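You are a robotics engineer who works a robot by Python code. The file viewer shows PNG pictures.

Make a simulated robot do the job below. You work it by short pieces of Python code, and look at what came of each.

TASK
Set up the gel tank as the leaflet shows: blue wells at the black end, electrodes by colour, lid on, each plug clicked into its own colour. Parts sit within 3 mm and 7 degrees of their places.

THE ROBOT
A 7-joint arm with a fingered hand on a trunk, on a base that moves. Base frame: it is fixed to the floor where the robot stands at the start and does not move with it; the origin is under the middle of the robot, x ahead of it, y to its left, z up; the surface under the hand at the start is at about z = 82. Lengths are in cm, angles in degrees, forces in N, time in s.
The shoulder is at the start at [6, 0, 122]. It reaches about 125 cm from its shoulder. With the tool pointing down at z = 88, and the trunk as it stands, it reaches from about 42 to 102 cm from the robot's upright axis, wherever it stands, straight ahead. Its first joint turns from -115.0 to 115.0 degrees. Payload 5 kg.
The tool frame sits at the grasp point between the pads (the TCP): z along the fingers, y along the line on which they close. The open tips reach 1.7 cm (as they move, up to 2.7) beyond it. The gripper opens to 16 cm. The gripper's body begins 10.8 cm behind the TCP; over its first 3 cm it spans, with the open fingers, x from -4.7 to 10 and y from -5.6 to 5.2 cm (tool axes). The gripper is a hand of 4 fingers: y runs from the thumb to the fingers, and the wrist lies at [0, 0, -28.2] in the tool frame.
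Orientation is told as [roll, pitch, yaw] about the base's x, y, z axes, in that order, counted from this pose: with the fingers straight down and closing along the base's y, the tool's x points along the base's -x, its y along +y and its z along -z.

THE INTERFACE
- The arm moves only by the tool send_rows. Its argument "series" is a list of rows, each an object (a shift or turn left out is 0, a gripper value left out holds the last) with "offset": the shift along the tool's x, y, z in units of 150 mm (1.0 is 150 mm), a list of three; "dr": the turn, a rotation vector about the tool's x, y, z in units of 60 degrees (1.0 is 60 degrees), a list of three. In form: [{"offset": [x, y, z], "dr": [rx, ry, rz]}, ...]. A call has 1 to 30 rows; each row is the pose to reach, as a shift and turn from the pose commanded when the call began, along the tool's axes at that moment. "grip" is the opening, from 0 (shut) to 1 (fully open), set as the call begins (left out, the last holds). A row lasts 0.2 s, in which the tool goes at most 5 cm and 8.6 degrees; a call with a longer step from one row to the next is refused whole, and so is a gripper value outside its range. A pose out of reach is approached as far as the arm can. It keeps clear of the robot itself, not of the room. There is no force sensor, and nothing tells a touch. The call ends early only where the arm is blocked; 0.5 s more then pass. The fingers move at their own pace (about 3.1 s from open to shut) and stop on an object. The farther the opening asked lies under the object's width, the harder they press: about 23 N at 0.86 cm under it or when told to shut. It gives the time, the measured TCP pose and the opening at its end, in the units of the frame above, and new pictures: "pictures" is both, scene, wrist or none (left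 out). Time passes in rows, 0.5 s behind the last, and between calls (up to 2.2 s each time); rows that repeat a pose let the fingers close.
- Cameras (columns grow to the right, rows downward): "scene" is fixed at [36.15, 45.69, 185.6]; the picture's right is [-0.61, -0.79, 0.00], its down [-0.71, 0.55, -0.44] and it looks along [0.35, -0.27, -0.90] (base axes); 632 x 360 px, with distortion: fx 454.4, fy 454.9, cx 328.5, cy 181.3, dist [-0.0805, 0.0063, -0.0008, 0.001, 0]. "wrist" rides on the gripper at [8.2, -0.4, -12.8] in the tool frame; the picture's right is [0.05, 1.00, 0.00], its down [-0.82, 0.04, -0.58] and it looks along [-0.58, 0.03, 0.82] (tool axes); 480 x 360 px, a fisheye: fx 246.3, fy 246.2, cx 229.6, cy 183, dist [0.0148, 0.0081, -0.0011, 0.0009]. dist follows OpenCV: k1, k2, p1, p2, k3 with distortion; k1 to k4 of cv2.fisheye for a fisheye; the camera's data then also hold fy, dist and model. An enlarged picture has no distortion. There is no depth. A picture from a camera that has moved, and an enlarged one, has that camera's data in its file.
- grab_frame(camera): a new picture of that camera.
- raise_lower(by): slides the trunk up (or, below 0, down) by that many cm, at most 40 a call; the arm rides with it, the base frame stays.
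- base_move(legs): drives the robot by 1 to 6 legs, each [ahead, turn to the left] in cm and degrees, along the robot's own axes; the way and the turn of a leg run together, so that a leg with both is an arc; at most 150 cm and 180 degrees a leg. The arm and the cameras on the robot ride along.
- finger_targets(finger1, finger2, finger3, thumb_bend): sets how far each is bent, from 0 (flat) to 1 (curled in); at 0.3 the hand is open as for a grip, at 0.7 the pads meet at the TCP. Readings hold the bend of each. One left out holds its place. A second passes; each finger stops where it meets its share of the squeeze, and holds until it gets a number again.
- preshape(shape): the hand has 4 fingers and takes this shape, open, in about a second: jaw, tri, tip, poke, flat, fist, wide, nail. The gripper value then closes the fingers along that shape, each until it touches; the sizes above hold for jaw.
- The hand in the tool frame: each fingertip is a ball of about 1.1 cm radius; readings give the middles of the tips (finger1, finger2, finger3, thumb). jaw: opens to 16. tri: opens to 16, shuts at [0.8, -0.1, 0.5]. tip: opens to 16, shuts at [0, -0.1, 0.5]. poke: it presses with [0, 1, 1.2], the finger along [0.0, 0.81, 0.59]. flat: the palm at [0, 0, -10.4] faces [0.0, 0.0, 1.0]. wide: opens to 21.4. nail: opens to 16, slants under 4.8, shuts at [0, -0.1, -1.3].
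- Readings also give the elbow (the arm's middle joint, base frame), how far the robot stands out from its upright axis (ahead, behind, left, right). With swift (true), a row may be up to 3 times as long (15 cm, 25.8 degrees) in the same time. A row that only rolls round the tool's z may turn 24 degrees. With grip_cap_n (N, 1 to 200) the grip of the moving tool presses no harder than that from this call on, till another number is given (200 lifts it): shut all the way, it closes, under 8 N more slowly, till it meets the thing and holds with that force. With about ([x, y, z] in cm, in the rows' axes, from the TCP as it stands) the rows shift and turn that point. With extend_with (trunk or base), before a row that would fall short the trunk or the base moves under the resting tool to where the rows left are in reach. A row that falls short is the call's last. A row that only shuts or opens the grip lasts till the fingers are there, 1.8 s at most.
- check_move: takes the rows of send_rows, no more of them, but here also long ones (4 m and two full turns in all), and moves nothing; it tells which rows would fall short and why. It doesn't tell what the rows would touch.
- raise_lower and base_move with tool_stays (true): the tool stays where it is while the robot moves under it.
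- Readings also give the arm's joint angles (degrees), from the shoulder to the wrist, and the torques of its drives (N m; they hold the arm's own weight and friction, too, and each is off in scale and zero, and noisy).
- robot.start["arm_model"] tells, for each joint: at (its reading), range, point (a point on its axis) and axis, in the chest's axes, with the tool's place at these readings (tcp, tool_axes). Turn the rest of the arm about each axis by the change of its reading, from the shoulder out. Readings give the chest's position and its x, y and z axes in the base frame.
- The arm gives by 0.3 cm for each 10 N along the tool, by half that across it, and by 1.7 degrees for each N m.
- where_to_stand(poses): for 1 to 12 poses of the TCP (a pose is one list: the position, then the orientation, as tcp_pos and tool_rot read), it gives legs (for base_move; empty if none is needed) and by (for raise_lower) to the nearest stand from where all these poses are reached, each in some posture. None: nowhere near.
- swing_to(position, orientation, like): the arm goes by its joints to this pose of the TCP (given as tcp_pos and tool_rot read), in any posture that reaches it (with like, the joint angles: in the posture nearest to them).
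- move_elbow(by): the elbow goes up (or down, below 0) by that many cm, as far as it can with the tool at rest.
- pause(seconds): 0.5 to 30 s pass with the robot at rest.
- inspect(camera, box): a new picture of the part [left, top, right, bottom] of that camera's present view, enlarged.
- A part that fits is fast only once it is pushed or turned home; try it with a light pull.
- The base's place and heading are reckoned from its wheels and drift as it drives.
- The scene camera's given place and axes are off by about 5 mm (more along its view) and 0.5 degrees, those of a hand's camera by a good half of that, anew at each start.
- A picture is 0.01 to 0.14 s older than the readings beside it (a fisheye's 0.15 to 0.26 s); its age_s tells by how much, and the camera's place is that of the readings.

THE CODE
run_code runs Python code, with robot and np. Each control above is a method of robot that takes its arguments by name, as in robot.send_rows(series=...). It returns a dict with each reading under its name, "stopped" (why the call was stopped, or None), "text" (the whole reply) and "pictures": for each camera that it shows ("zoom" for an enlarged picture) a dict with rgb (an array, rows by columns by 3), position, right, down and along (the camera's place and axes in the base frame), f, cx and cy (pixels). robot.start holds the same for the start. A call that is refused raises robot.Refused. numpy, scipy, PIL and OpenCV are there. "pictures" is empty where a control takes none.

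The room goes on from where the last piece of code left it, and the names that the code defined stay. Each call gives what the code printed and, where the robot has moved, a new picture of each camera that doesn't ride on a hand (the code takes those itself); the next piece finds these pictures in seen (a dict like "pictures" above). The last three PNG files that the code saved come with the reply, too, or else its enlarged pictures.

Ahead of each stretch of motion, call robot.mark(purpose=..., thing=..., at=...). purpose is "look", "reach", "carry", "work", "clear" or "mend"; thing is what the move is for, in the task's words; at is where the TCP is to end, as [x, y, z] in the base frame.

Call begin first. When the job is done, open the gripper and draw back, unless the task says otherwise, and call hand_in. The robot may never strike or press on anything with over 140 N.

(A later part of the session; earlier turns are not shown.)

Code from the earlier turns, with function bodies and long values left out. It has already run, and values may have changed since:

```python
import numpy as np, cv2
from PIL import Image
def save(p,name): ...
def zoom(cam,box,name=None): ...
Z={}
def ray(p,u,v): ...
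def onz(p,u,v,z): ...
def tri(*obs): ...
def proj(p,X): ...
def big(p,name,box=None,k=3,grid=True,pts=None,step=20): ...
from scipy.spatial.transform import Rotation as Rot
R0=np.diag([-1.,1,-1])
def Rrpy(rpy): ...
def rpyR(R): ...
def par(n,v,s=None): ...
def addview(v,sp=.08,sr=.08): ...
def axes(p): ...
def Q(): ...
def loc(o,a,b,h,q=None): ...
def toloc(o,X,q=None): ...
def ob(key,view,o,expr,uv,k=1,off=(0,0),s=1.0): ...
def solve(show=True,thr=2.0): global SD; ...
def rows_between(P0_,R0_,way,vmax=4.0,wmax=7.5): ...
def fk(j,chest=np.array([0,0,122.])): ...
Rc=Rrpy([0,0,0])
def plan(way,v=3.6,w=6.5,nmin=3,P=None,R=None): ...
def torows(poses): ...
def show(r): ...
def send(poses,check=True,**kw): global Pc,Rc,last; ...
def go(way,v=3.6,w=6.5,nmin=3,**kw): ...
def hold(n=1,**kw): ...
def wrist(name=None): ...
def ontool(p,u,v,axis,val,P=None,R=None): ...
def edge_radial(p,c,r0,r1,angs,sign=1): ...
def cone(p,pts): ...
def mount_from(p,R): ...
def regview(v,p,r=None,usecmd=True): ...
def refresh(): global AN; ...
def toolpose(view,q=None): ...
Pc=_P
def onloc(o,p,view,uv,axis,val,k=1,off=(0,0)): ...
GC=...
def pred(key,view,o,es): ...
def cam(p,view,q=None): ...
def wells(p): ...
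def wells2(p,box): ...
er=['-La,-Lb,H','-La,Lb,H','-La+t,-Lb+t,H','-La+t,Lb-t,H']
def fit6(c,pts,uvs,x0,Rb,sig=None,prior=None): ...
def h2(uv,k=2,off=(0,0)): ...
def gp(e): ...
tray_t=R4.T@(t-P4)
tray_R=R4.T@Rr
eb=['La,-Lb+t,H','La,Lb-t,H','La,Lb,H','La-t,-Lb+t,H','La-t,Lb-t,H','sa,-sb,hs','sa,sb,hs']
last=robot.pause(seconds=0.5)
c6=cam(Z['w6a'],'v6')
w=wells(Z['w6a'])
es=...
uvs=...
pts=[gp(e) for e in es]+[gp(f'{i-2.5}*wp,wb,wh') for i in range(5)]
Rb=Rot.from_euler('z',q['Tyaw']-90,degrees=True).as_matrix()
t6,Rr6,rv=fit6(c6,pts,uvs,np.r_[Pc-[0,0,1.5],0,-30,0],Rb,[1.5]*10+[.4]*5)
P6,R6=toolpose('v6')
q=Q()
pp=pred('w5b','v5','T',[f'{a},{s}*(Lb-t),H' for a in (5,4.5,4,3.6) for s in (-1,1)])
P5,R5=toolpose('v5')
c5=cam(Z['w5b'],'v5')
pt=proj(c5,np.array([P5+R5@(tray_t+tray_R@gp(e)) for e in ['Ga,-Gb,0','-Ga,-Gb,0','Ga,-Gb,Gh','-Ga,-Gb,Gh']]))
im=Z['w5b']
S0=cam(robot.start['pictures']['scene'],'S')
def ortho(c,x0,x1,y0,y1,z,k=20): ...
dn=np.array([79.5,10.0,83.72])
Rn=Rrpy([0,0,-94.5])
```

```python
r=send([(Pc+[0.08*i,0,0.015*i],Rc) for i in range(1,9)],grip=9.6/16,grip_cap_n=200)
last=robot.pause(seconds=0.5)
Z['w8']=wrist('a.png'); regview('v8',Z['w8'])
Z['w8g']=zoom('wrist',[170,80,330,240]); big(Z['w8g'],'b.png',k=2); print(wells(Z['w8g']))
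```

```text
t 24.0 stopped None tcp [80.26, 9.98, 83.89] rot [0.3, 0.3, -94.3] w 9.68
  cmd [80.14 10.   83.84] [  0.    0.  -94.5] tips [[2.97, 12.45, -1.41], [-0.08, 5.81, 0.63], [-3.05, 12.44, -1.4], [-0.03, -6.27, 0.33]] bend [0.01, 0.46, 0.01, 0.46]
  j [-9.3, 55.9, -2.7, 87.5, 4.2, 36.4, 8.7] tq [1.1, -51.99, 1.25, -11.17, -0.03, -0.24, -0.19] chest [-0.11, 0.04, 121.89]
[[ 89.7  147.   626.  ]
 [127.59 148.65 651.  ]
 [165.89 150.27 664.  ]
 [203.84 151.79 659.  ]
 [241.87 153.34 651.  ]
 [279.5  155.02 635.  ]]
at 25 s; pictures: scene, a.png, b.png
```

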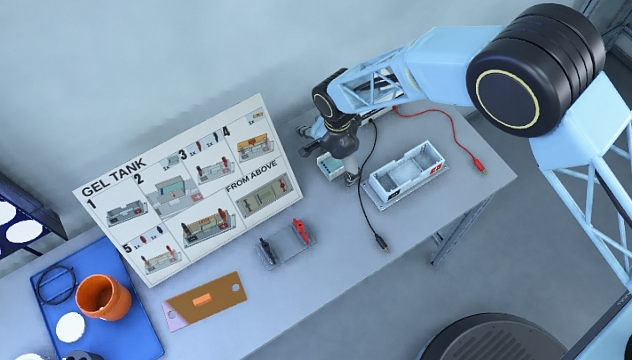

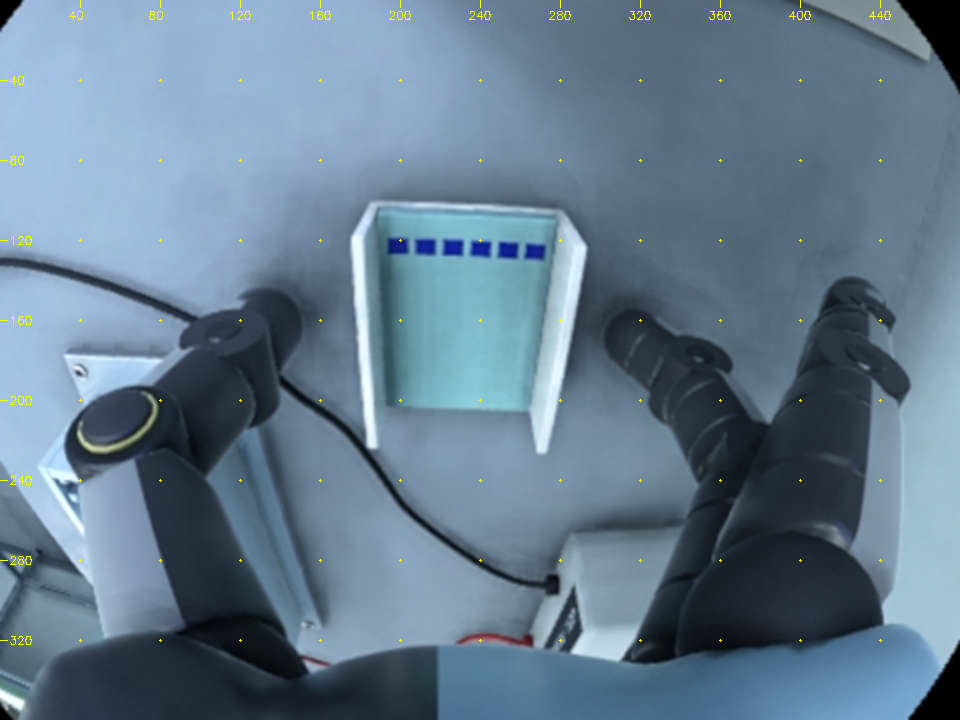

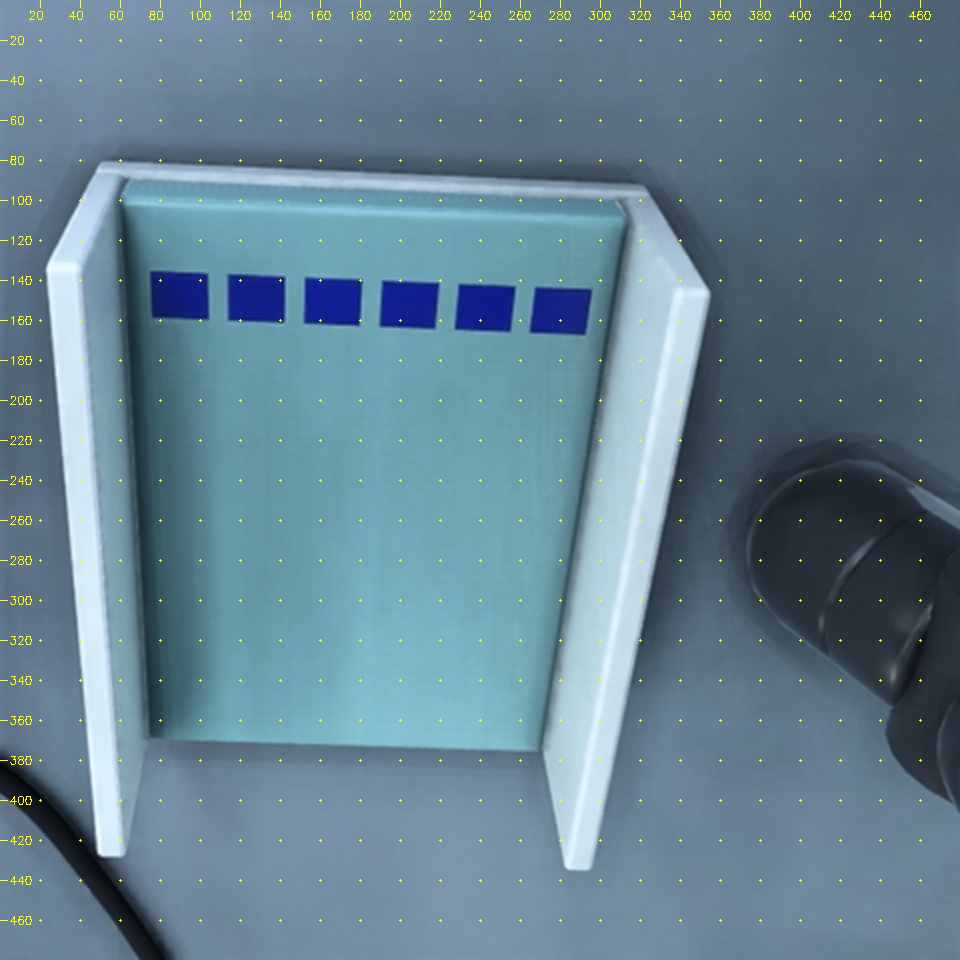

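```python
q=Q(); w=wells(Z['w8g'])
pts=[gp(e) for e in GC]+[gp(f'{i-2.5}*wp,wb,wh') for i in range(6)]
uvs=list(h2([(711,289),(674,287),(591,870),(564,869),(46,262),(81,263),(97,857),(125,857),(646,185),(101,161)]))+list(w[:,:2])
t,Rr,rv=fit6(cam(Z['w8g'],'v8'),pts,uvs,np.r_[Pc-[0,0,1.8],0,0,0],Rb,[1.5]*10+[.4]*6)
P8,R8=toolpose('v8'); print(t,rv,P8,rpyR(R8),'in tool',R8.T@(t-P8))
# wanted: tray bottom centre at [0.05,-0.08,3.0] in the tool, axes square
Rw=Rot.from_euler('z',q['Tyaw']-90+rv[2],degrees=True).as_matrix()@R0
Rn=Rw@R8.T@Rc
tg=t-Rw@np.array([0.05,-0.08,3.0])-(P8-Pc); print(tg,rpyR(Rn))
robot.mark(purpose='mend',thing='gel tray',at=tg.tolist())
r=go([(tg,Rn)],v=.8,grip=7.0/16)
r=hold(4,grip=0,grip_cap_n=14)
Z['w9g']=zoom('wrist',[165,88,295,218]); print(wells(Z['w9g'])-wells(Z['w4g']))
```

```text
fit rms 0.32 sd [0.01 0.01 0.02 0.25 0.33 0.15]
[80.36 10.17 82.06] [ 0.02 -0.1   0.76] [80.21  9.95 83.86] [  0.24   0.3  -94.31] in tool [0.22 0.13 1.8 ]
[80.37 10.16 85.04] [ -0.24  -0.3  -93.92]
t 25.8 stopped None tcp [80.35, 10.08, 85.14] rot [0.0, -0.3, -93.7] w 6.98
  cmd [80.37 10.16 85.04] [ -0.24  -0.3  -93.92] tips [[2.95, 12.11, -1.22], [0.02, 4.49, 0.62], [-3.02, 12.12, -1.1], [-0.03, -4.78, 0.44]] bend [0.03, 0.53, 0.03, 0.52]
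  j [-9.8, 55.2, -3.0, 87.1, 3.8, 37.9, 8.8] tq [0.67, -51.62, 1.11, -11.43, 0.08, -0.26, -0.14] chest [-0.11, 0.05, 121.89]
t 27.9 stopped None tcp [80.35, 10.08, 85.11] rot [0.0, -0.3, -93.7] w 5.34
  cmd [80.37 10.16 85.04] [ -0.24  -0.3  -93.92] tips [[3.02, 10.11, 0.21], [0.03, 3.61, 0.61], [-3.01, 10.12, 0.17], [0.0, -3.94, 0.37]] bend [0.22, 0.57, 0.22, 0.56]
  j [-9.8, 55.2, -3.0, 87.1, 3.8, 37.9, 8.9] tq [0.17, -52.94, 1.08, -11.68, 0.03, -0.23, -0.13] chest [-0.11, 0.05, 121.89]
[[ -1.64   8.24 -83.  ]
 [ -2.11   8.28 -34.  ]
 [ -2.06   8.62 -30.  ]
 [ -2.56   8.74 -29.  ]
 [ -2.62   8.88 -38.  ]
 [ -2.64   8.86 -38.  ]]
at 28 s; pictures: scene, 103_zoom.png
```

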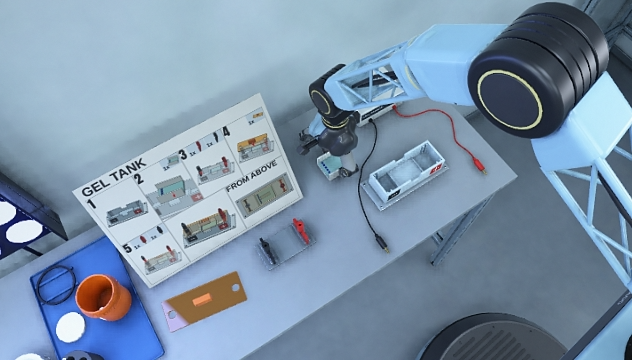

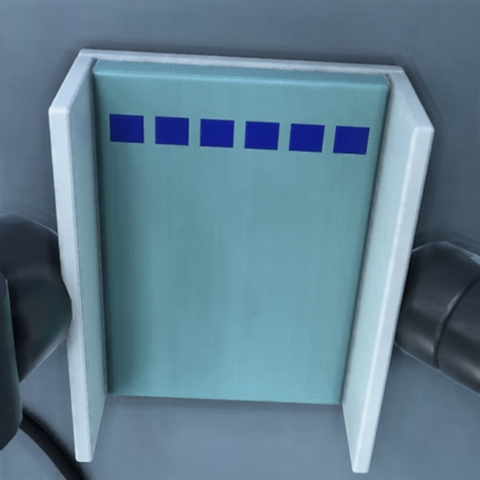

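```python
q=Q(); ea=loc('T',1,0,0)-loc('T',0,0,0); eb_=loc('T',0,1,0)-loc('T',0,0,0); ez=np.array([0,0,1.])
def traypose(th,bfar,hfar,a=0):
    """tool pose that puts the tray's far bottom edge at (bfar,hfar), leaning th degrees"""
    Rw=Rot.from_rotvec(ea*np.radians(th)).as_matrix()@Rb
    c=loc('T',a,bfar,hfar)-Rw@np.array([0,q['Ga'],0])
    R=Rw@tray_R.T
    return c-R@tray_t,R
tray_t=np.array([0.0,-0.1,3.03]); tray_R=R0.copy()
tg,Rn=traypose(5,2.65,5.7); print(tg,rpyR(Rn))
robot.mark(purpose='carry',thing='gel tray',at=tg.tolist())
r=go([(Pc+[0,0,3],Rc),(Pc+[-1.5,-1.5,7.3],Rc),(tg+[1.2,1.2,1.9],Rn),(tg,Rn)],v=2.5)
last=robot.pause(seconds=0.5)
def look_tray(v):
    Z[v+'b']=zoom('wrist',[168,0,302,118]); regview(v,Z[v+'b']); Z[v+'r']=zoom('wrist',[170,175,285,255]); Z[v+'g']=zoom('wrist',[165,88,295,218])
    a=pred(v+'b',v,'T',eb); b=pred(v+'r',v,'T',er); print(a*2+.5,b*2+.5)
    big(Z[v+'b'],'a.png',k=2,pts=a); big(Z[v+'r'],'b.png',k=2,pts=b); big(Z[v+'g'],'c.png',k=2)
look_tray('v10'); print(wells(Z['v10g'])-wells(Z['w9g']))
```

```text
[66.96 -2.23 91.01] [ -5.    -0.   -94.49]
t 30.7 stopped None tcp [67.07, -2.1, 90.98] rot [-5.1, 0.0, -94.5] w 5.34
  cmd [66.96 -2.23 91.01] [ -5.    -0.   -94.49] tips [[2.96, 9.4, 0.38], [0.03, 3.61, 0.61], [-2.99, 9.41, 0.37], [0.0, -3.94, 0.37]] bend [0.27, 0.57, 0.27, 0.56]
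  j [0.0, 41.6, -2.7, 107.7, 3.4, 35.9, -0.5] tq [-0.97, -43.55, 1.51, -10.07, -0.12, 0.19, -0.12] chest [-0.12, 0.03, 121.9]
[[183.58 199.4 ]
 [830.56 239.3 ]
 [885.37 242.68]
 [186.29 266.11]
 [819.16 306.44]
 [208.98  91.19]
 [862.78 129.31]] [[178.83 553.83]
 [761.92 614.31]
 [218.6  528.18]
 [724.98 580.37]]
[[ 0.27  0.04 46.  ]
 [ 0.16  0.22 20.  ]
 [ 0.16  0.18 22.  ]
 [ 0.34  0.12 17.  ]
 [ 0.31  0.04 24.  ]
 [ 0.19  0.17 31.  ]]
at 31 s; pictures: scene, a.png, b.png, c.png
```

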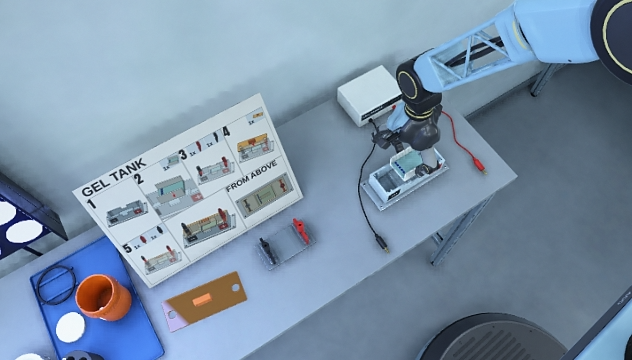

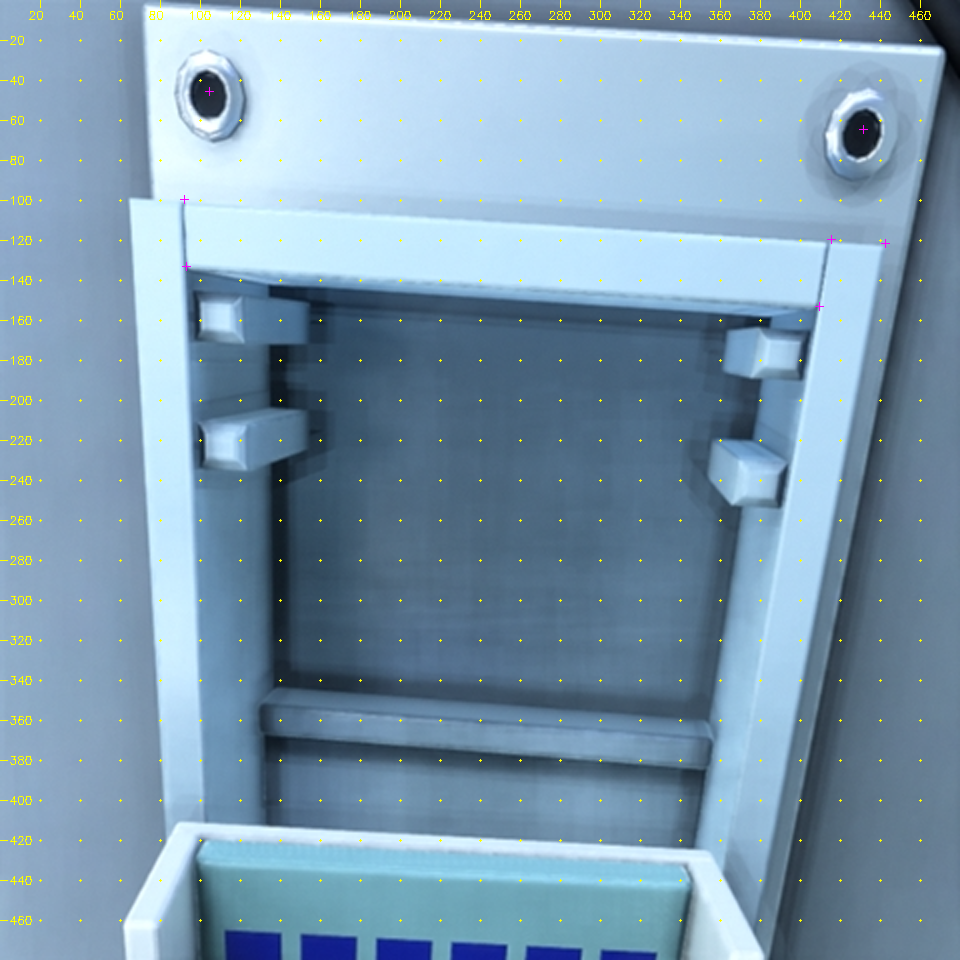

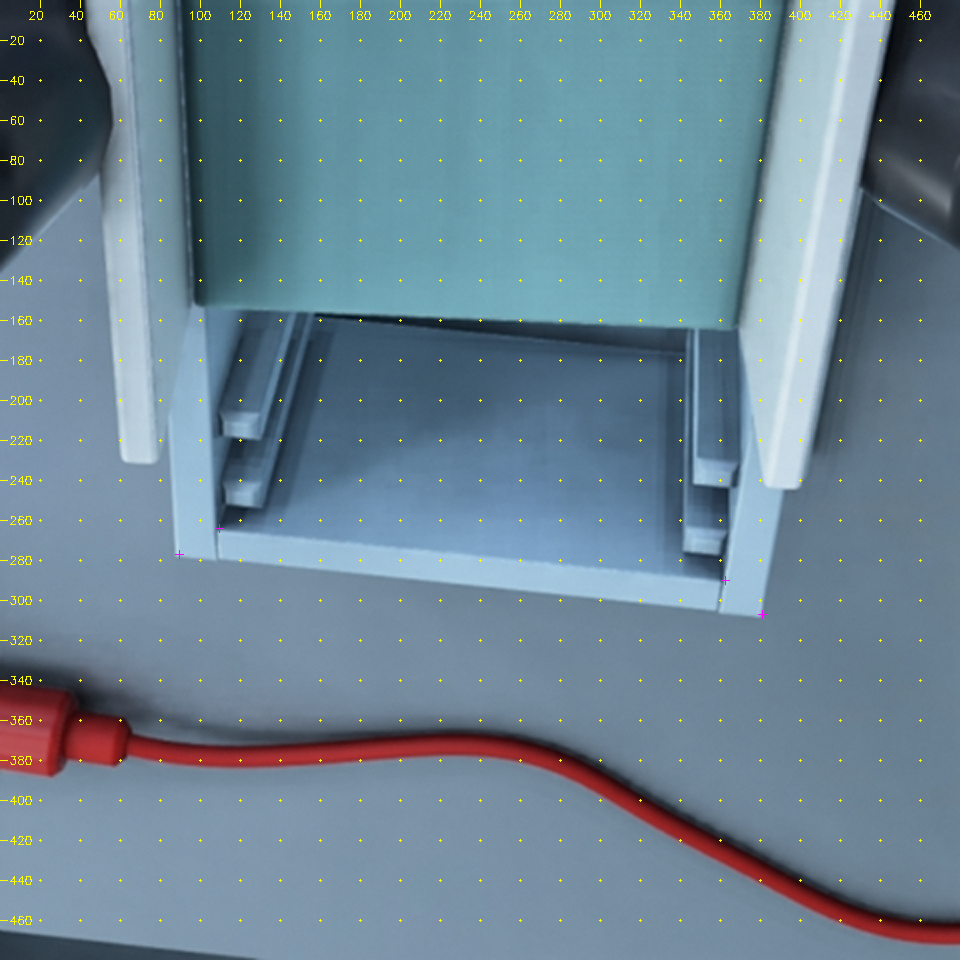

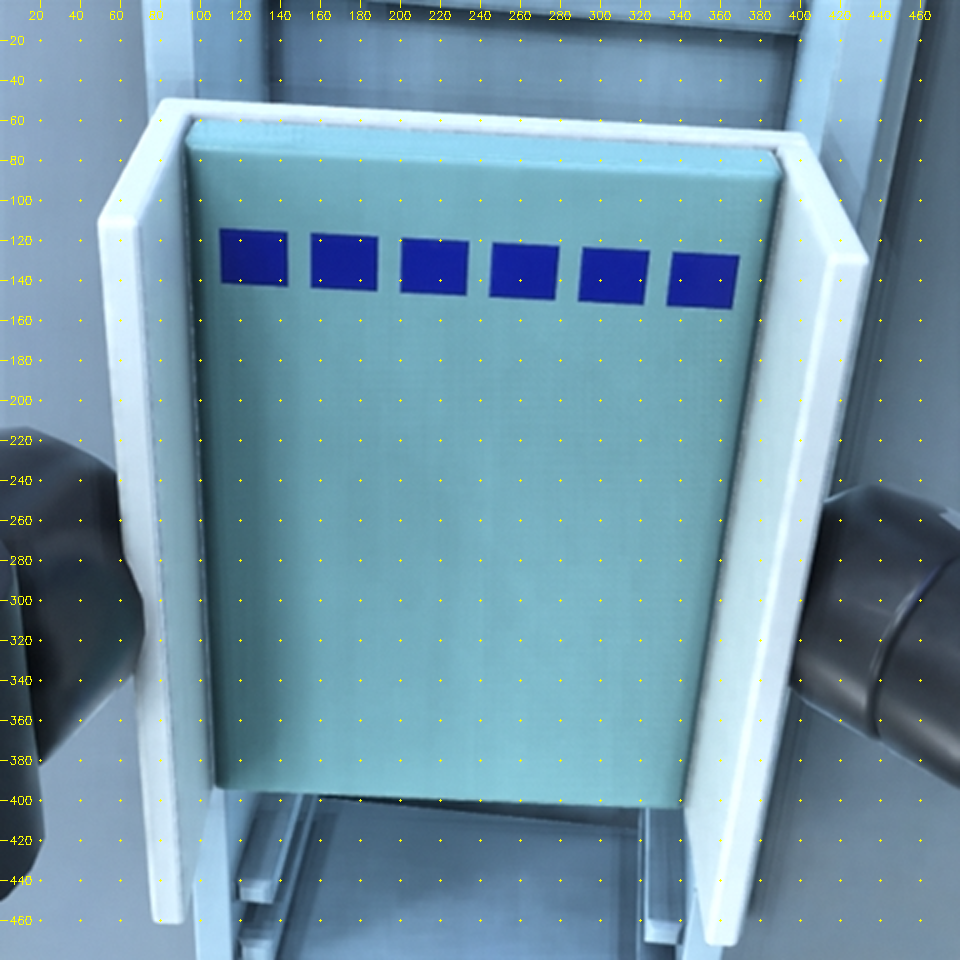

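```python
k=dict(k=2)
for e,uv in zip(eb+['La,-Lb,H'],[(182,202),(828,243),(882,246),(186,269),(817,308),(208,94),(862,133),(130,198)]): ob('v10b','v10','T',e,uv,**k)
for e,uv in zip(er,[(177,556),(761,616),(217,529),(723,582)]): ob('v10r','v10','T',e,uv,**k)
solve(False); q=Q()
w=wells(Z['v10g'])
pts=[gp(e) for e in GC]+[gp(f'{i-2.5}*wp,wb,wh') for i in range(6)]
uvs=list(h2([(870,252),(830,250),(736,946),(705,945),(97,212),(137,213),(153,923),(183,924),(804,133),(160,98)]))+list(w[:,:2])
t,Rr,rv=fit6(cam(Z['v10g'],'v10'),pts,uvs,np.r_[Pc-[0,0,3.1],0,5,0],Rb,[1.5]*10+[.4]*6)
P,R=toolpose('v10'); tray_t=R.T@(t-P); tray_R=R.T@Rr; print(tray_t,rv,'real-cmd',P-Pc,rpyR(R)-rpyR(Rc))
def corners(P,R):
    for e in ['Ga,-Gb,0','Ga,Gb,0','-Ga,-Gb,0','-Ga,Gb,0']: print(e,toloc('T',P+R@(tray_t+tray_R@gp(e))))
corners(P,R)
```

```text
rms 0.57
   wtR T ra,Lb-t,hr [-2.13 -0.49]
   wtR T ra+rw,Lb-t,hr [-2.43 -0.06]
   tank T n,-Lb,Hn [-2.43 -0.16]
fit rms 0.25 sd [0.01 0.01 0.02 0.22 0.29 0.13]
[ 0.01 -0.09  2.95] [0.24 5.08 0.03] real-cmd [0.09 0.06 0.02] [-0.09 -0.14 -0.02]
Ga,-Gb,0 [3.66 2.75 5.78]
Ga,Gb,0 [-3.51  2.75  5.8 ]
-Ga,-Gb,0 [ 3.66 -3.05  6.29]
-Ga,Gb,0 [-3.51 -3.04  6.31]
at 31 s; pictures: none, as the robot has not moved
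```

```python
dP=P-Pc; dR=R@Rc.T
def cmdpose(P,R): return P-dP,dR.T@R
ps=[traypose(5,b,h) for b,h in [(2.72,5.6),(2.68,5.3),(2.68,5.0),(2.72,4.85),(2.85,4.82),(2.95,4.82),(2.99,4.82)]]
r=send([cmdpose(*p) for p in ps])
last=robot.pause(seconds=0.5)
look_tray('v11'); print(wells(Z['v11g'])-wells(Z['v10g']))
corners(*toolpose('v11'))
```

```text
t 32.7 stopped None tcp [67.02, -2.37, 90.03] rot [-4.9, 0.3, -94.5] w 5.34
  cmd [67.19 -2.34 90.04] [ -4.92   0.16 -94.53] tips [[2.96, 9.4, 0.38], [0.03, 3.61, 0.61], [-2.99, 9.41, 0.37], [0.0, -3.94, 0.37]] bend [0.27, 0.57, 0.27, 0.56]
  j [0.6, 42.4, -2.3, 107.8, 3.6, 34.7, -1.0] tq [0.23, -44.18, 1.67, -9.64, 0.1, 0.03, -0.26] chest [-0.11, 0.03, 121.89]
[[144.53 170.08]
 [835.63 212.97]
 [894.14 216.6 ]
 [148.17 241.9 ]
 [823.38 285.16]
 [177.54  65.99]
 [866.36 106.67]] [[146.66 612.63]
 [754.49 675.02]
 [187.85 586.32]
 [715.92 640.2 ]]
[[  0.13   0.03 -11.  ]
 [  0.02   0.04  -7.  ]
 [ -0.06  -0.02  -4.  ]
 [ -0.01  -0.03  -4.  ]
 [ -0.04   0.01 -10.  ]
 [  0.01   0.03  -2.  ]]
Ga,-Gb,0 [3.51 2.85 4.81]
Ga,Gb,0 [-3.65  2.85  4.78]
-Ga,-Gb,0 [ 3.51 -2.95  5.31]
-Ga,Gb,0 [-3.66 -2.95  5.27]
at 33 s; pictures: scene, a.png, b.png, c.png
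```

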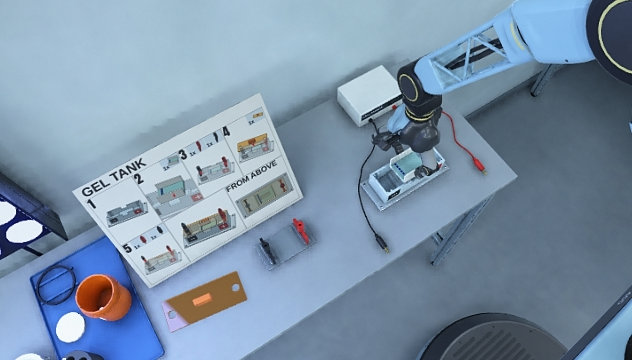

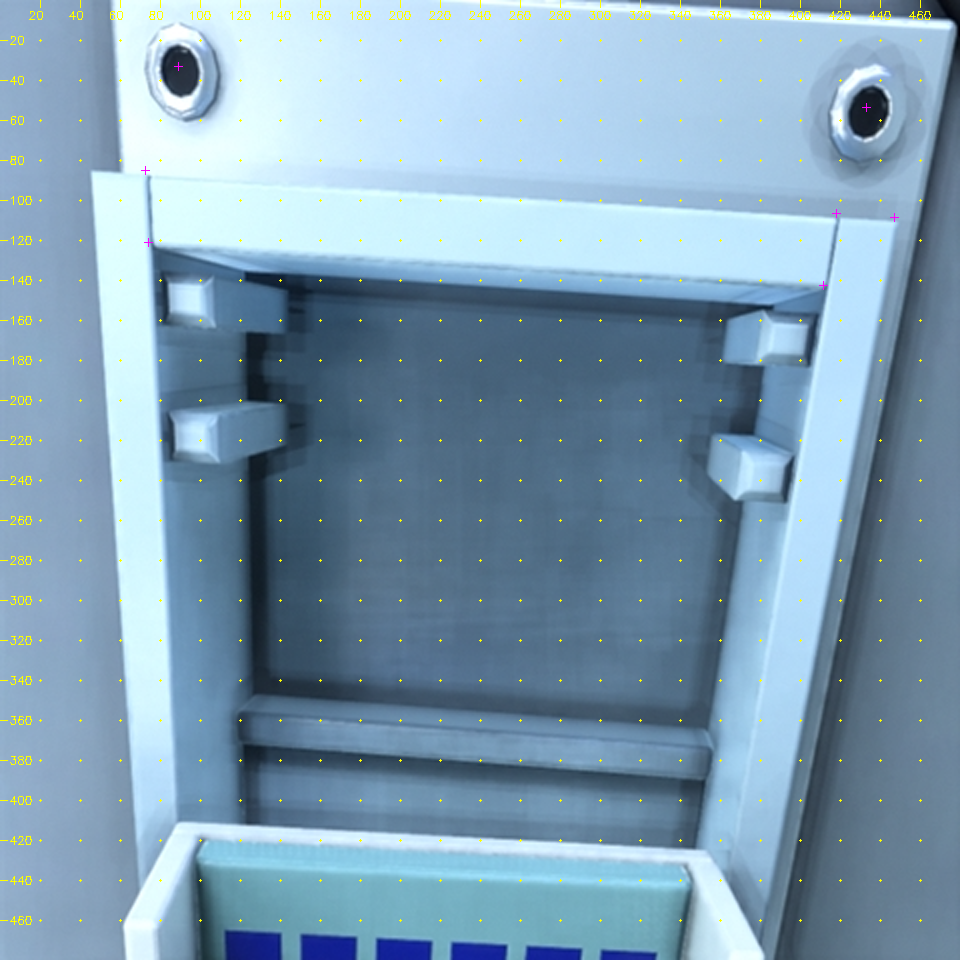

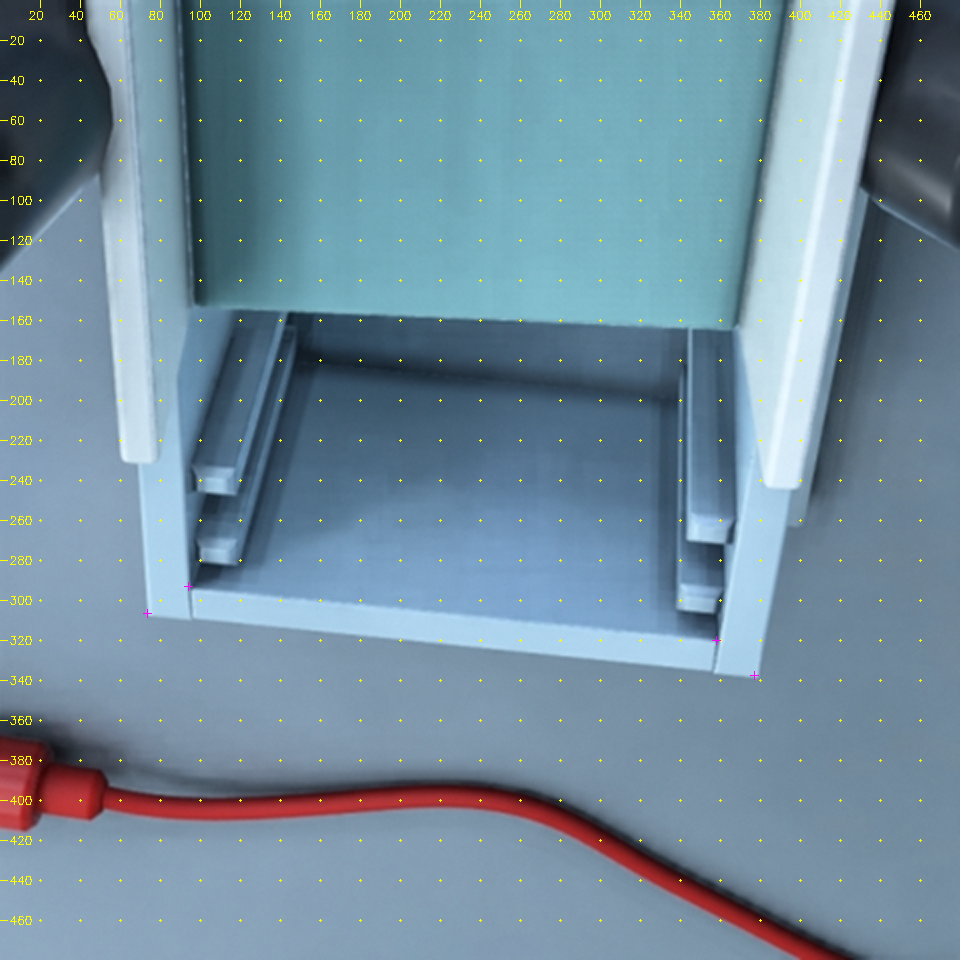

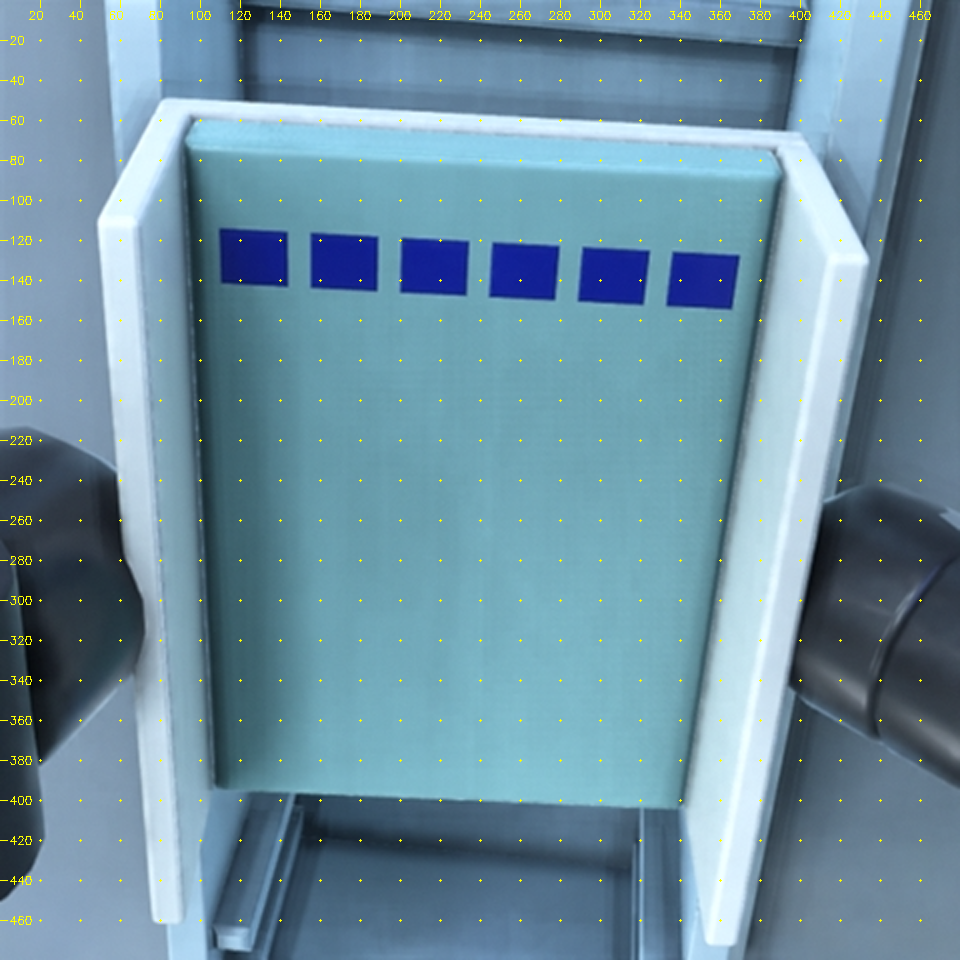

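```python
k=dict(k=2)
for e,uv in zip(eb+['La,-Lb,H'],[(149,175),(838,217),(896,221),(153,246),(826,287),(182,69),(870,111),(92,171)]): ob('v11b','v11','T',e,uv,**k)
for e,uv in zip(er,[(149,615),(757,677),(191,588),(718,641)]): ob('v11r','v11','T',e,uv,**k)
solve(False); q=Q(); P,R=toolpose('v11'); corners(P,R); dP=P-Pc; dR=R@Rc.T; print(dP)
ps=[traypose(th,b,h,a=-0.02) for th,b,h in [(5,2.9,4.8),(5,2.96,4.78),(5,2.97,4.7),(4.8,2.96,4.55),(4.4,2.95,4.4),(4,2.94,4.3)]]
r=send([cmdpose(*p) for p in ps])
last=robot.pause(seconds=0.5)
look_tray('v12'); print(wells(Z['v12g'])-wells(Z['v10g']))
corners(*toolpose('v12'))
```

```text
rms 0.55
   wtL T n,Lb-t,Hn [ 1.97 -0.36]
   wtR T ra,Lb-t,hr [-2.11 -0.48]
   wtR T ra+rw,Lb-t,hr [-2.42 -0.06]
   tank T n,-Lb,Hn [-2.44 -0.17]
Ga,-Gb,0 [3.54 2.82 4.83]
Ga,Gb,0 [-3.63  2.83  4.79]
-Ga,-Gb,0 [ 3.53 -2.98  5.33]
-Ga,Gb,0 [-3.64 -2.97  5.29]
[-0.09  0.01 -0.01]
t 34.9 stopped None tcp [67.19, -2.35, 89.43] rot [-4.2, -0.3, -94.5] w 5.34
  cmd [67.26 -2.3  89.49] [ -4.04  -0.13 -94.59] tips [[2.96, 9.4, 0.38], [0.03, 3.61, 0.61], [-2.99, 9.41, 0.37], [0.0, -3.94, 0.37]] bend [0.27, 0.57, 0.27, 0.56]
  j [-0.1, 42.8, -2.8, 107.9, 3.3, 33.7, -0.4] tq [1.2, -44.7, 1.17, -12.19, -0.08, -1.48, -0.27] chest [-0.13, 0.03, 121.89]
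[[104.95 159.16]
 [827.64 202.63]
 [888.63 206.3 ]
 [109.95 234.54]
 [815.09 278.19]
 [142.14  47.44]
 [857.83  88.59]] [[125.39 644.2 ]
 [744.41 702.67]
 [166.96 617.77]
 [704.99 668.32]]
[[ -2.85  -0.37 -19.  ]
 [ -3.05  -0.42  -6.  ]
 [ -3.04  -0.36 -17.  ]
 [ -2.92  -0.39 -12.  ]
 [ -3.06  -0.39  -3.  ]
 [ -3.04  -0.34 -15.  ]]
Ga,-Gb,0 [3.49 3.02 4.26]
Ga,Gb,0 [-3.68  3.01  4.3 ]
-Ga,-Gb,0 [ 3.49 -2.79  4.7 ]
-Ga,Gb,0 [-3.67 -2.79  4.73]
at 35 s; pictures: scene, a.png, b.png, c.png
```

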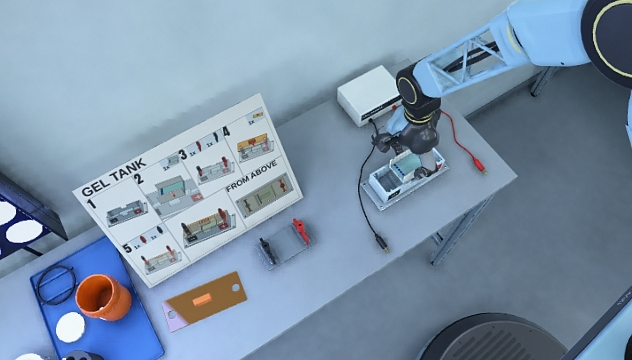

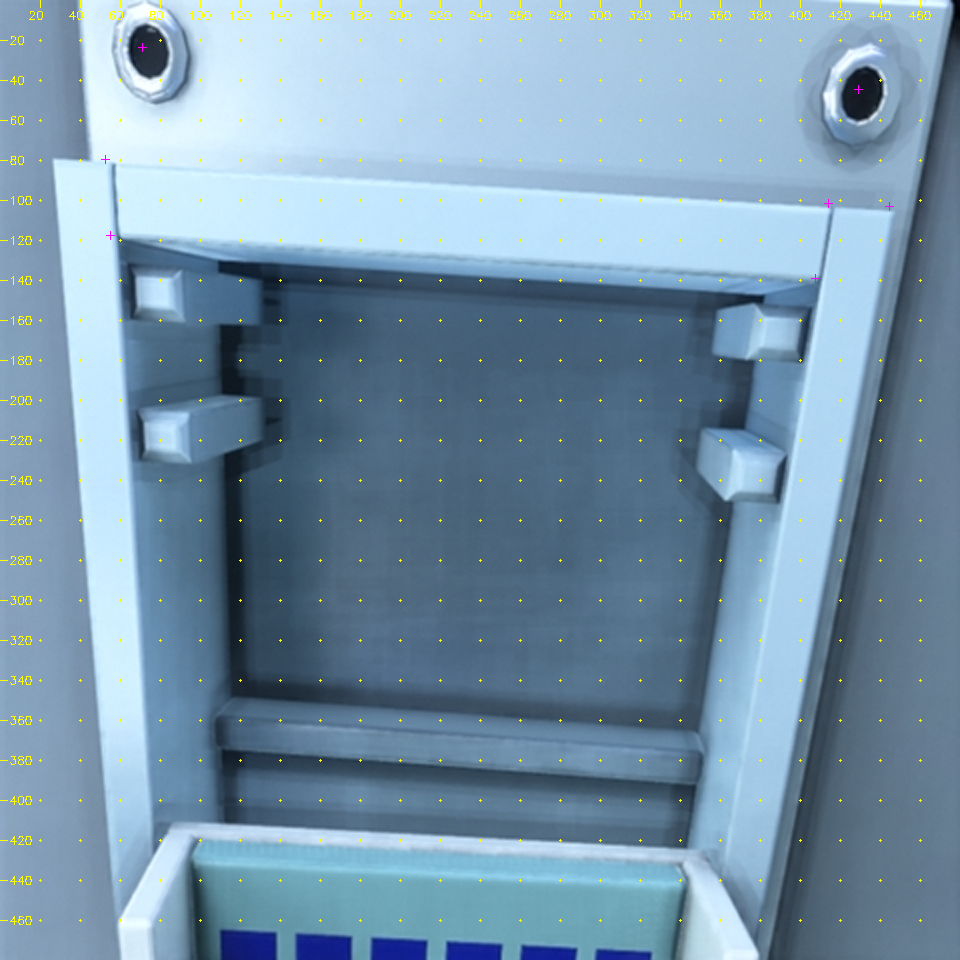

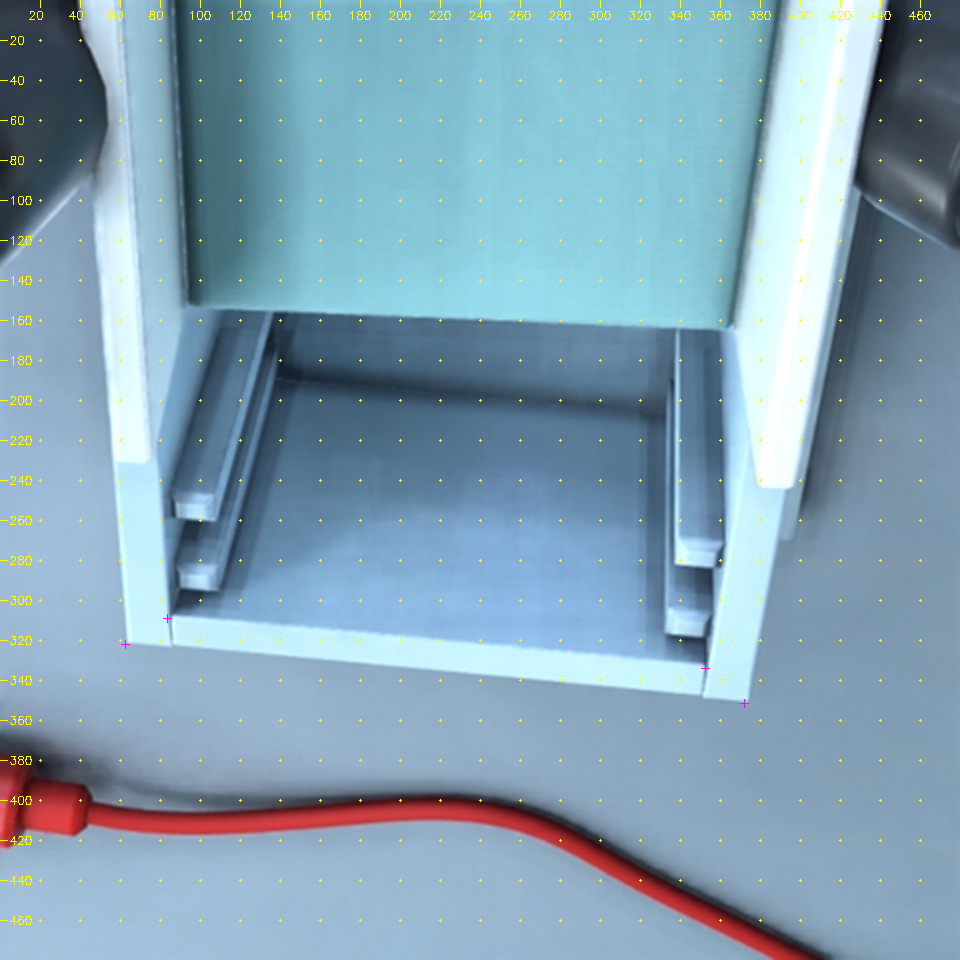

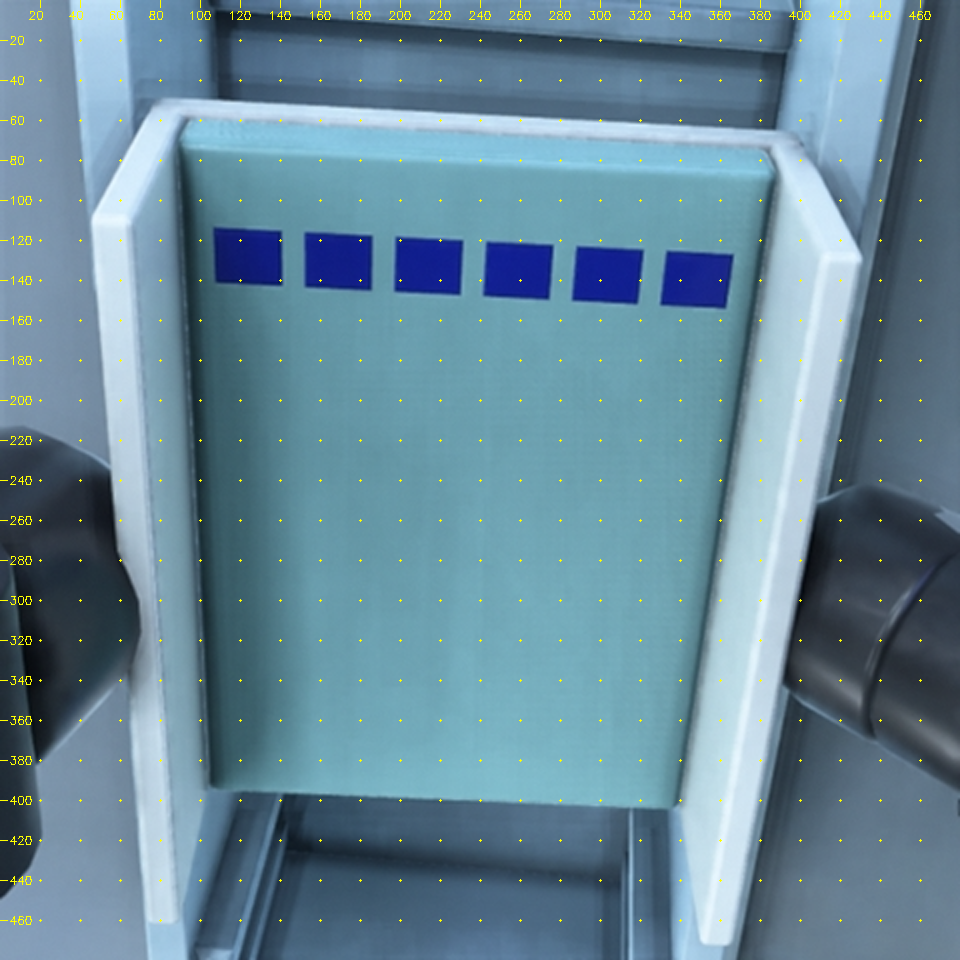

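```python
k=dict(k=2)
for e,uv in zip(eb+['La,-Lb,H'],[(112,164),(832,207),(892,211),(118,237),(820,281),(149,51),(864,93),(53,159)]): ob('v12b','v12','T',e,uv,**k)
for e,uv in zip(er,[(127,644),(748,701),(171,615),(708,665)]): ob('v12r','v12','T',e,uv,**k)
solve(False); q=Q(); P,R=toolpose('v12'); corners(P,R); print(P-Pc, rpyR(R)-rpyR(Rc))
dP=np.array([0.03,(P-Pc)[1],-0.03]); dR=np.eye(3)
ps=[traypose(th,b,h) for th,b,h in [(3,2.92,4.25),(1.7,2.91,4.15),(.6,2.91,3.95),(0,2.91,3.6),(0,2.91,3.2),(0,2.91,2.8),(0,2.91,2.55),(0,2.91,2.4)]]
r=send([cmdpose(*p) for p in ps])
last=robot.pause(seconds=0.5)
look_tray('v13'); print(wells(Z['v13g'])-wells(Z['v10g']))
corners(*toolpose('v13'))
```

```text
rms 0.55
   wtR T ra,Lb-t,hr [-2.15 -0.47]
   wtR T ra+rw,Lb-t,hr [-2.47 -0.05]
   tank T n,-Lb,Hn [-2.43 -0.16]
Ga,-Gb,0 [3.51 2.97 4.31]
Ga,Gb,0 [-3.66  2.97  4.35]
-Ga,-Gb,0 [ 3.51 -2.83  4.75]
-Ga,Gb,0 [-3.65 -2.83  4.79]
[-0.04 -0.04  0.02] [-0.27 -0.14  0.04]
t 37.2 stopped None tcp [66.79, -2.25, 87.4] rot [0.2, 0.3, -94.4] w 5.32
  cmd [66.91 -2.22 87.4 ] [ -0.01   0.02 -94.55] tips [[2.96, 9.4, 0.38], [0.03, 3.61, 0.61], [-2.99, 9.41, 0.37], [0.0, -3.94, 0.37]] bend [0.27, 0.57, 0.27, 0.56]
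  j [0.5, 43.2, -2.1, 111.6, 3.8, 25.2, -1.0] tq [-0.08, -44.16, 1.84, -8.14, 0.12, -0.15, -0.16] chest [-0.1, 0.03, 121.89]
[[ 73.38 141.04]
 [911.28 200.13]
 [979.24 204.92]
 [ 79.85 230.04]
 [894.72 285.82]
 [ 84.5   19.63]
 [886.95  78.5 ]] [[104.51 827.19]
 [778.87 849.2 ]
 [150.68 797.59]
 [737.35 817.04]]
[[-0.84 -0.14 12.  ]
 [-0.76 -0.43 14.  ]
 [-0.69 -0.15 -7.  ]
 [-0.69 -0.27 -2.  ]
 [-0.79 -0.12 -5.  ]
 [-0.69 -0.11 -4.  ]]
Ga,-Gb,0 [3.59 2.88 2.47]
Ga,Gb,0 [-3.58  2.89  2.44]
-Ga,-Gb,0 [ 3.58 -2.94  2.45]
-Ga,Gb,0 [-3.59 -2.93  2.42]
at 38 s; pictures: scene, a.png, b.png, c.png
```

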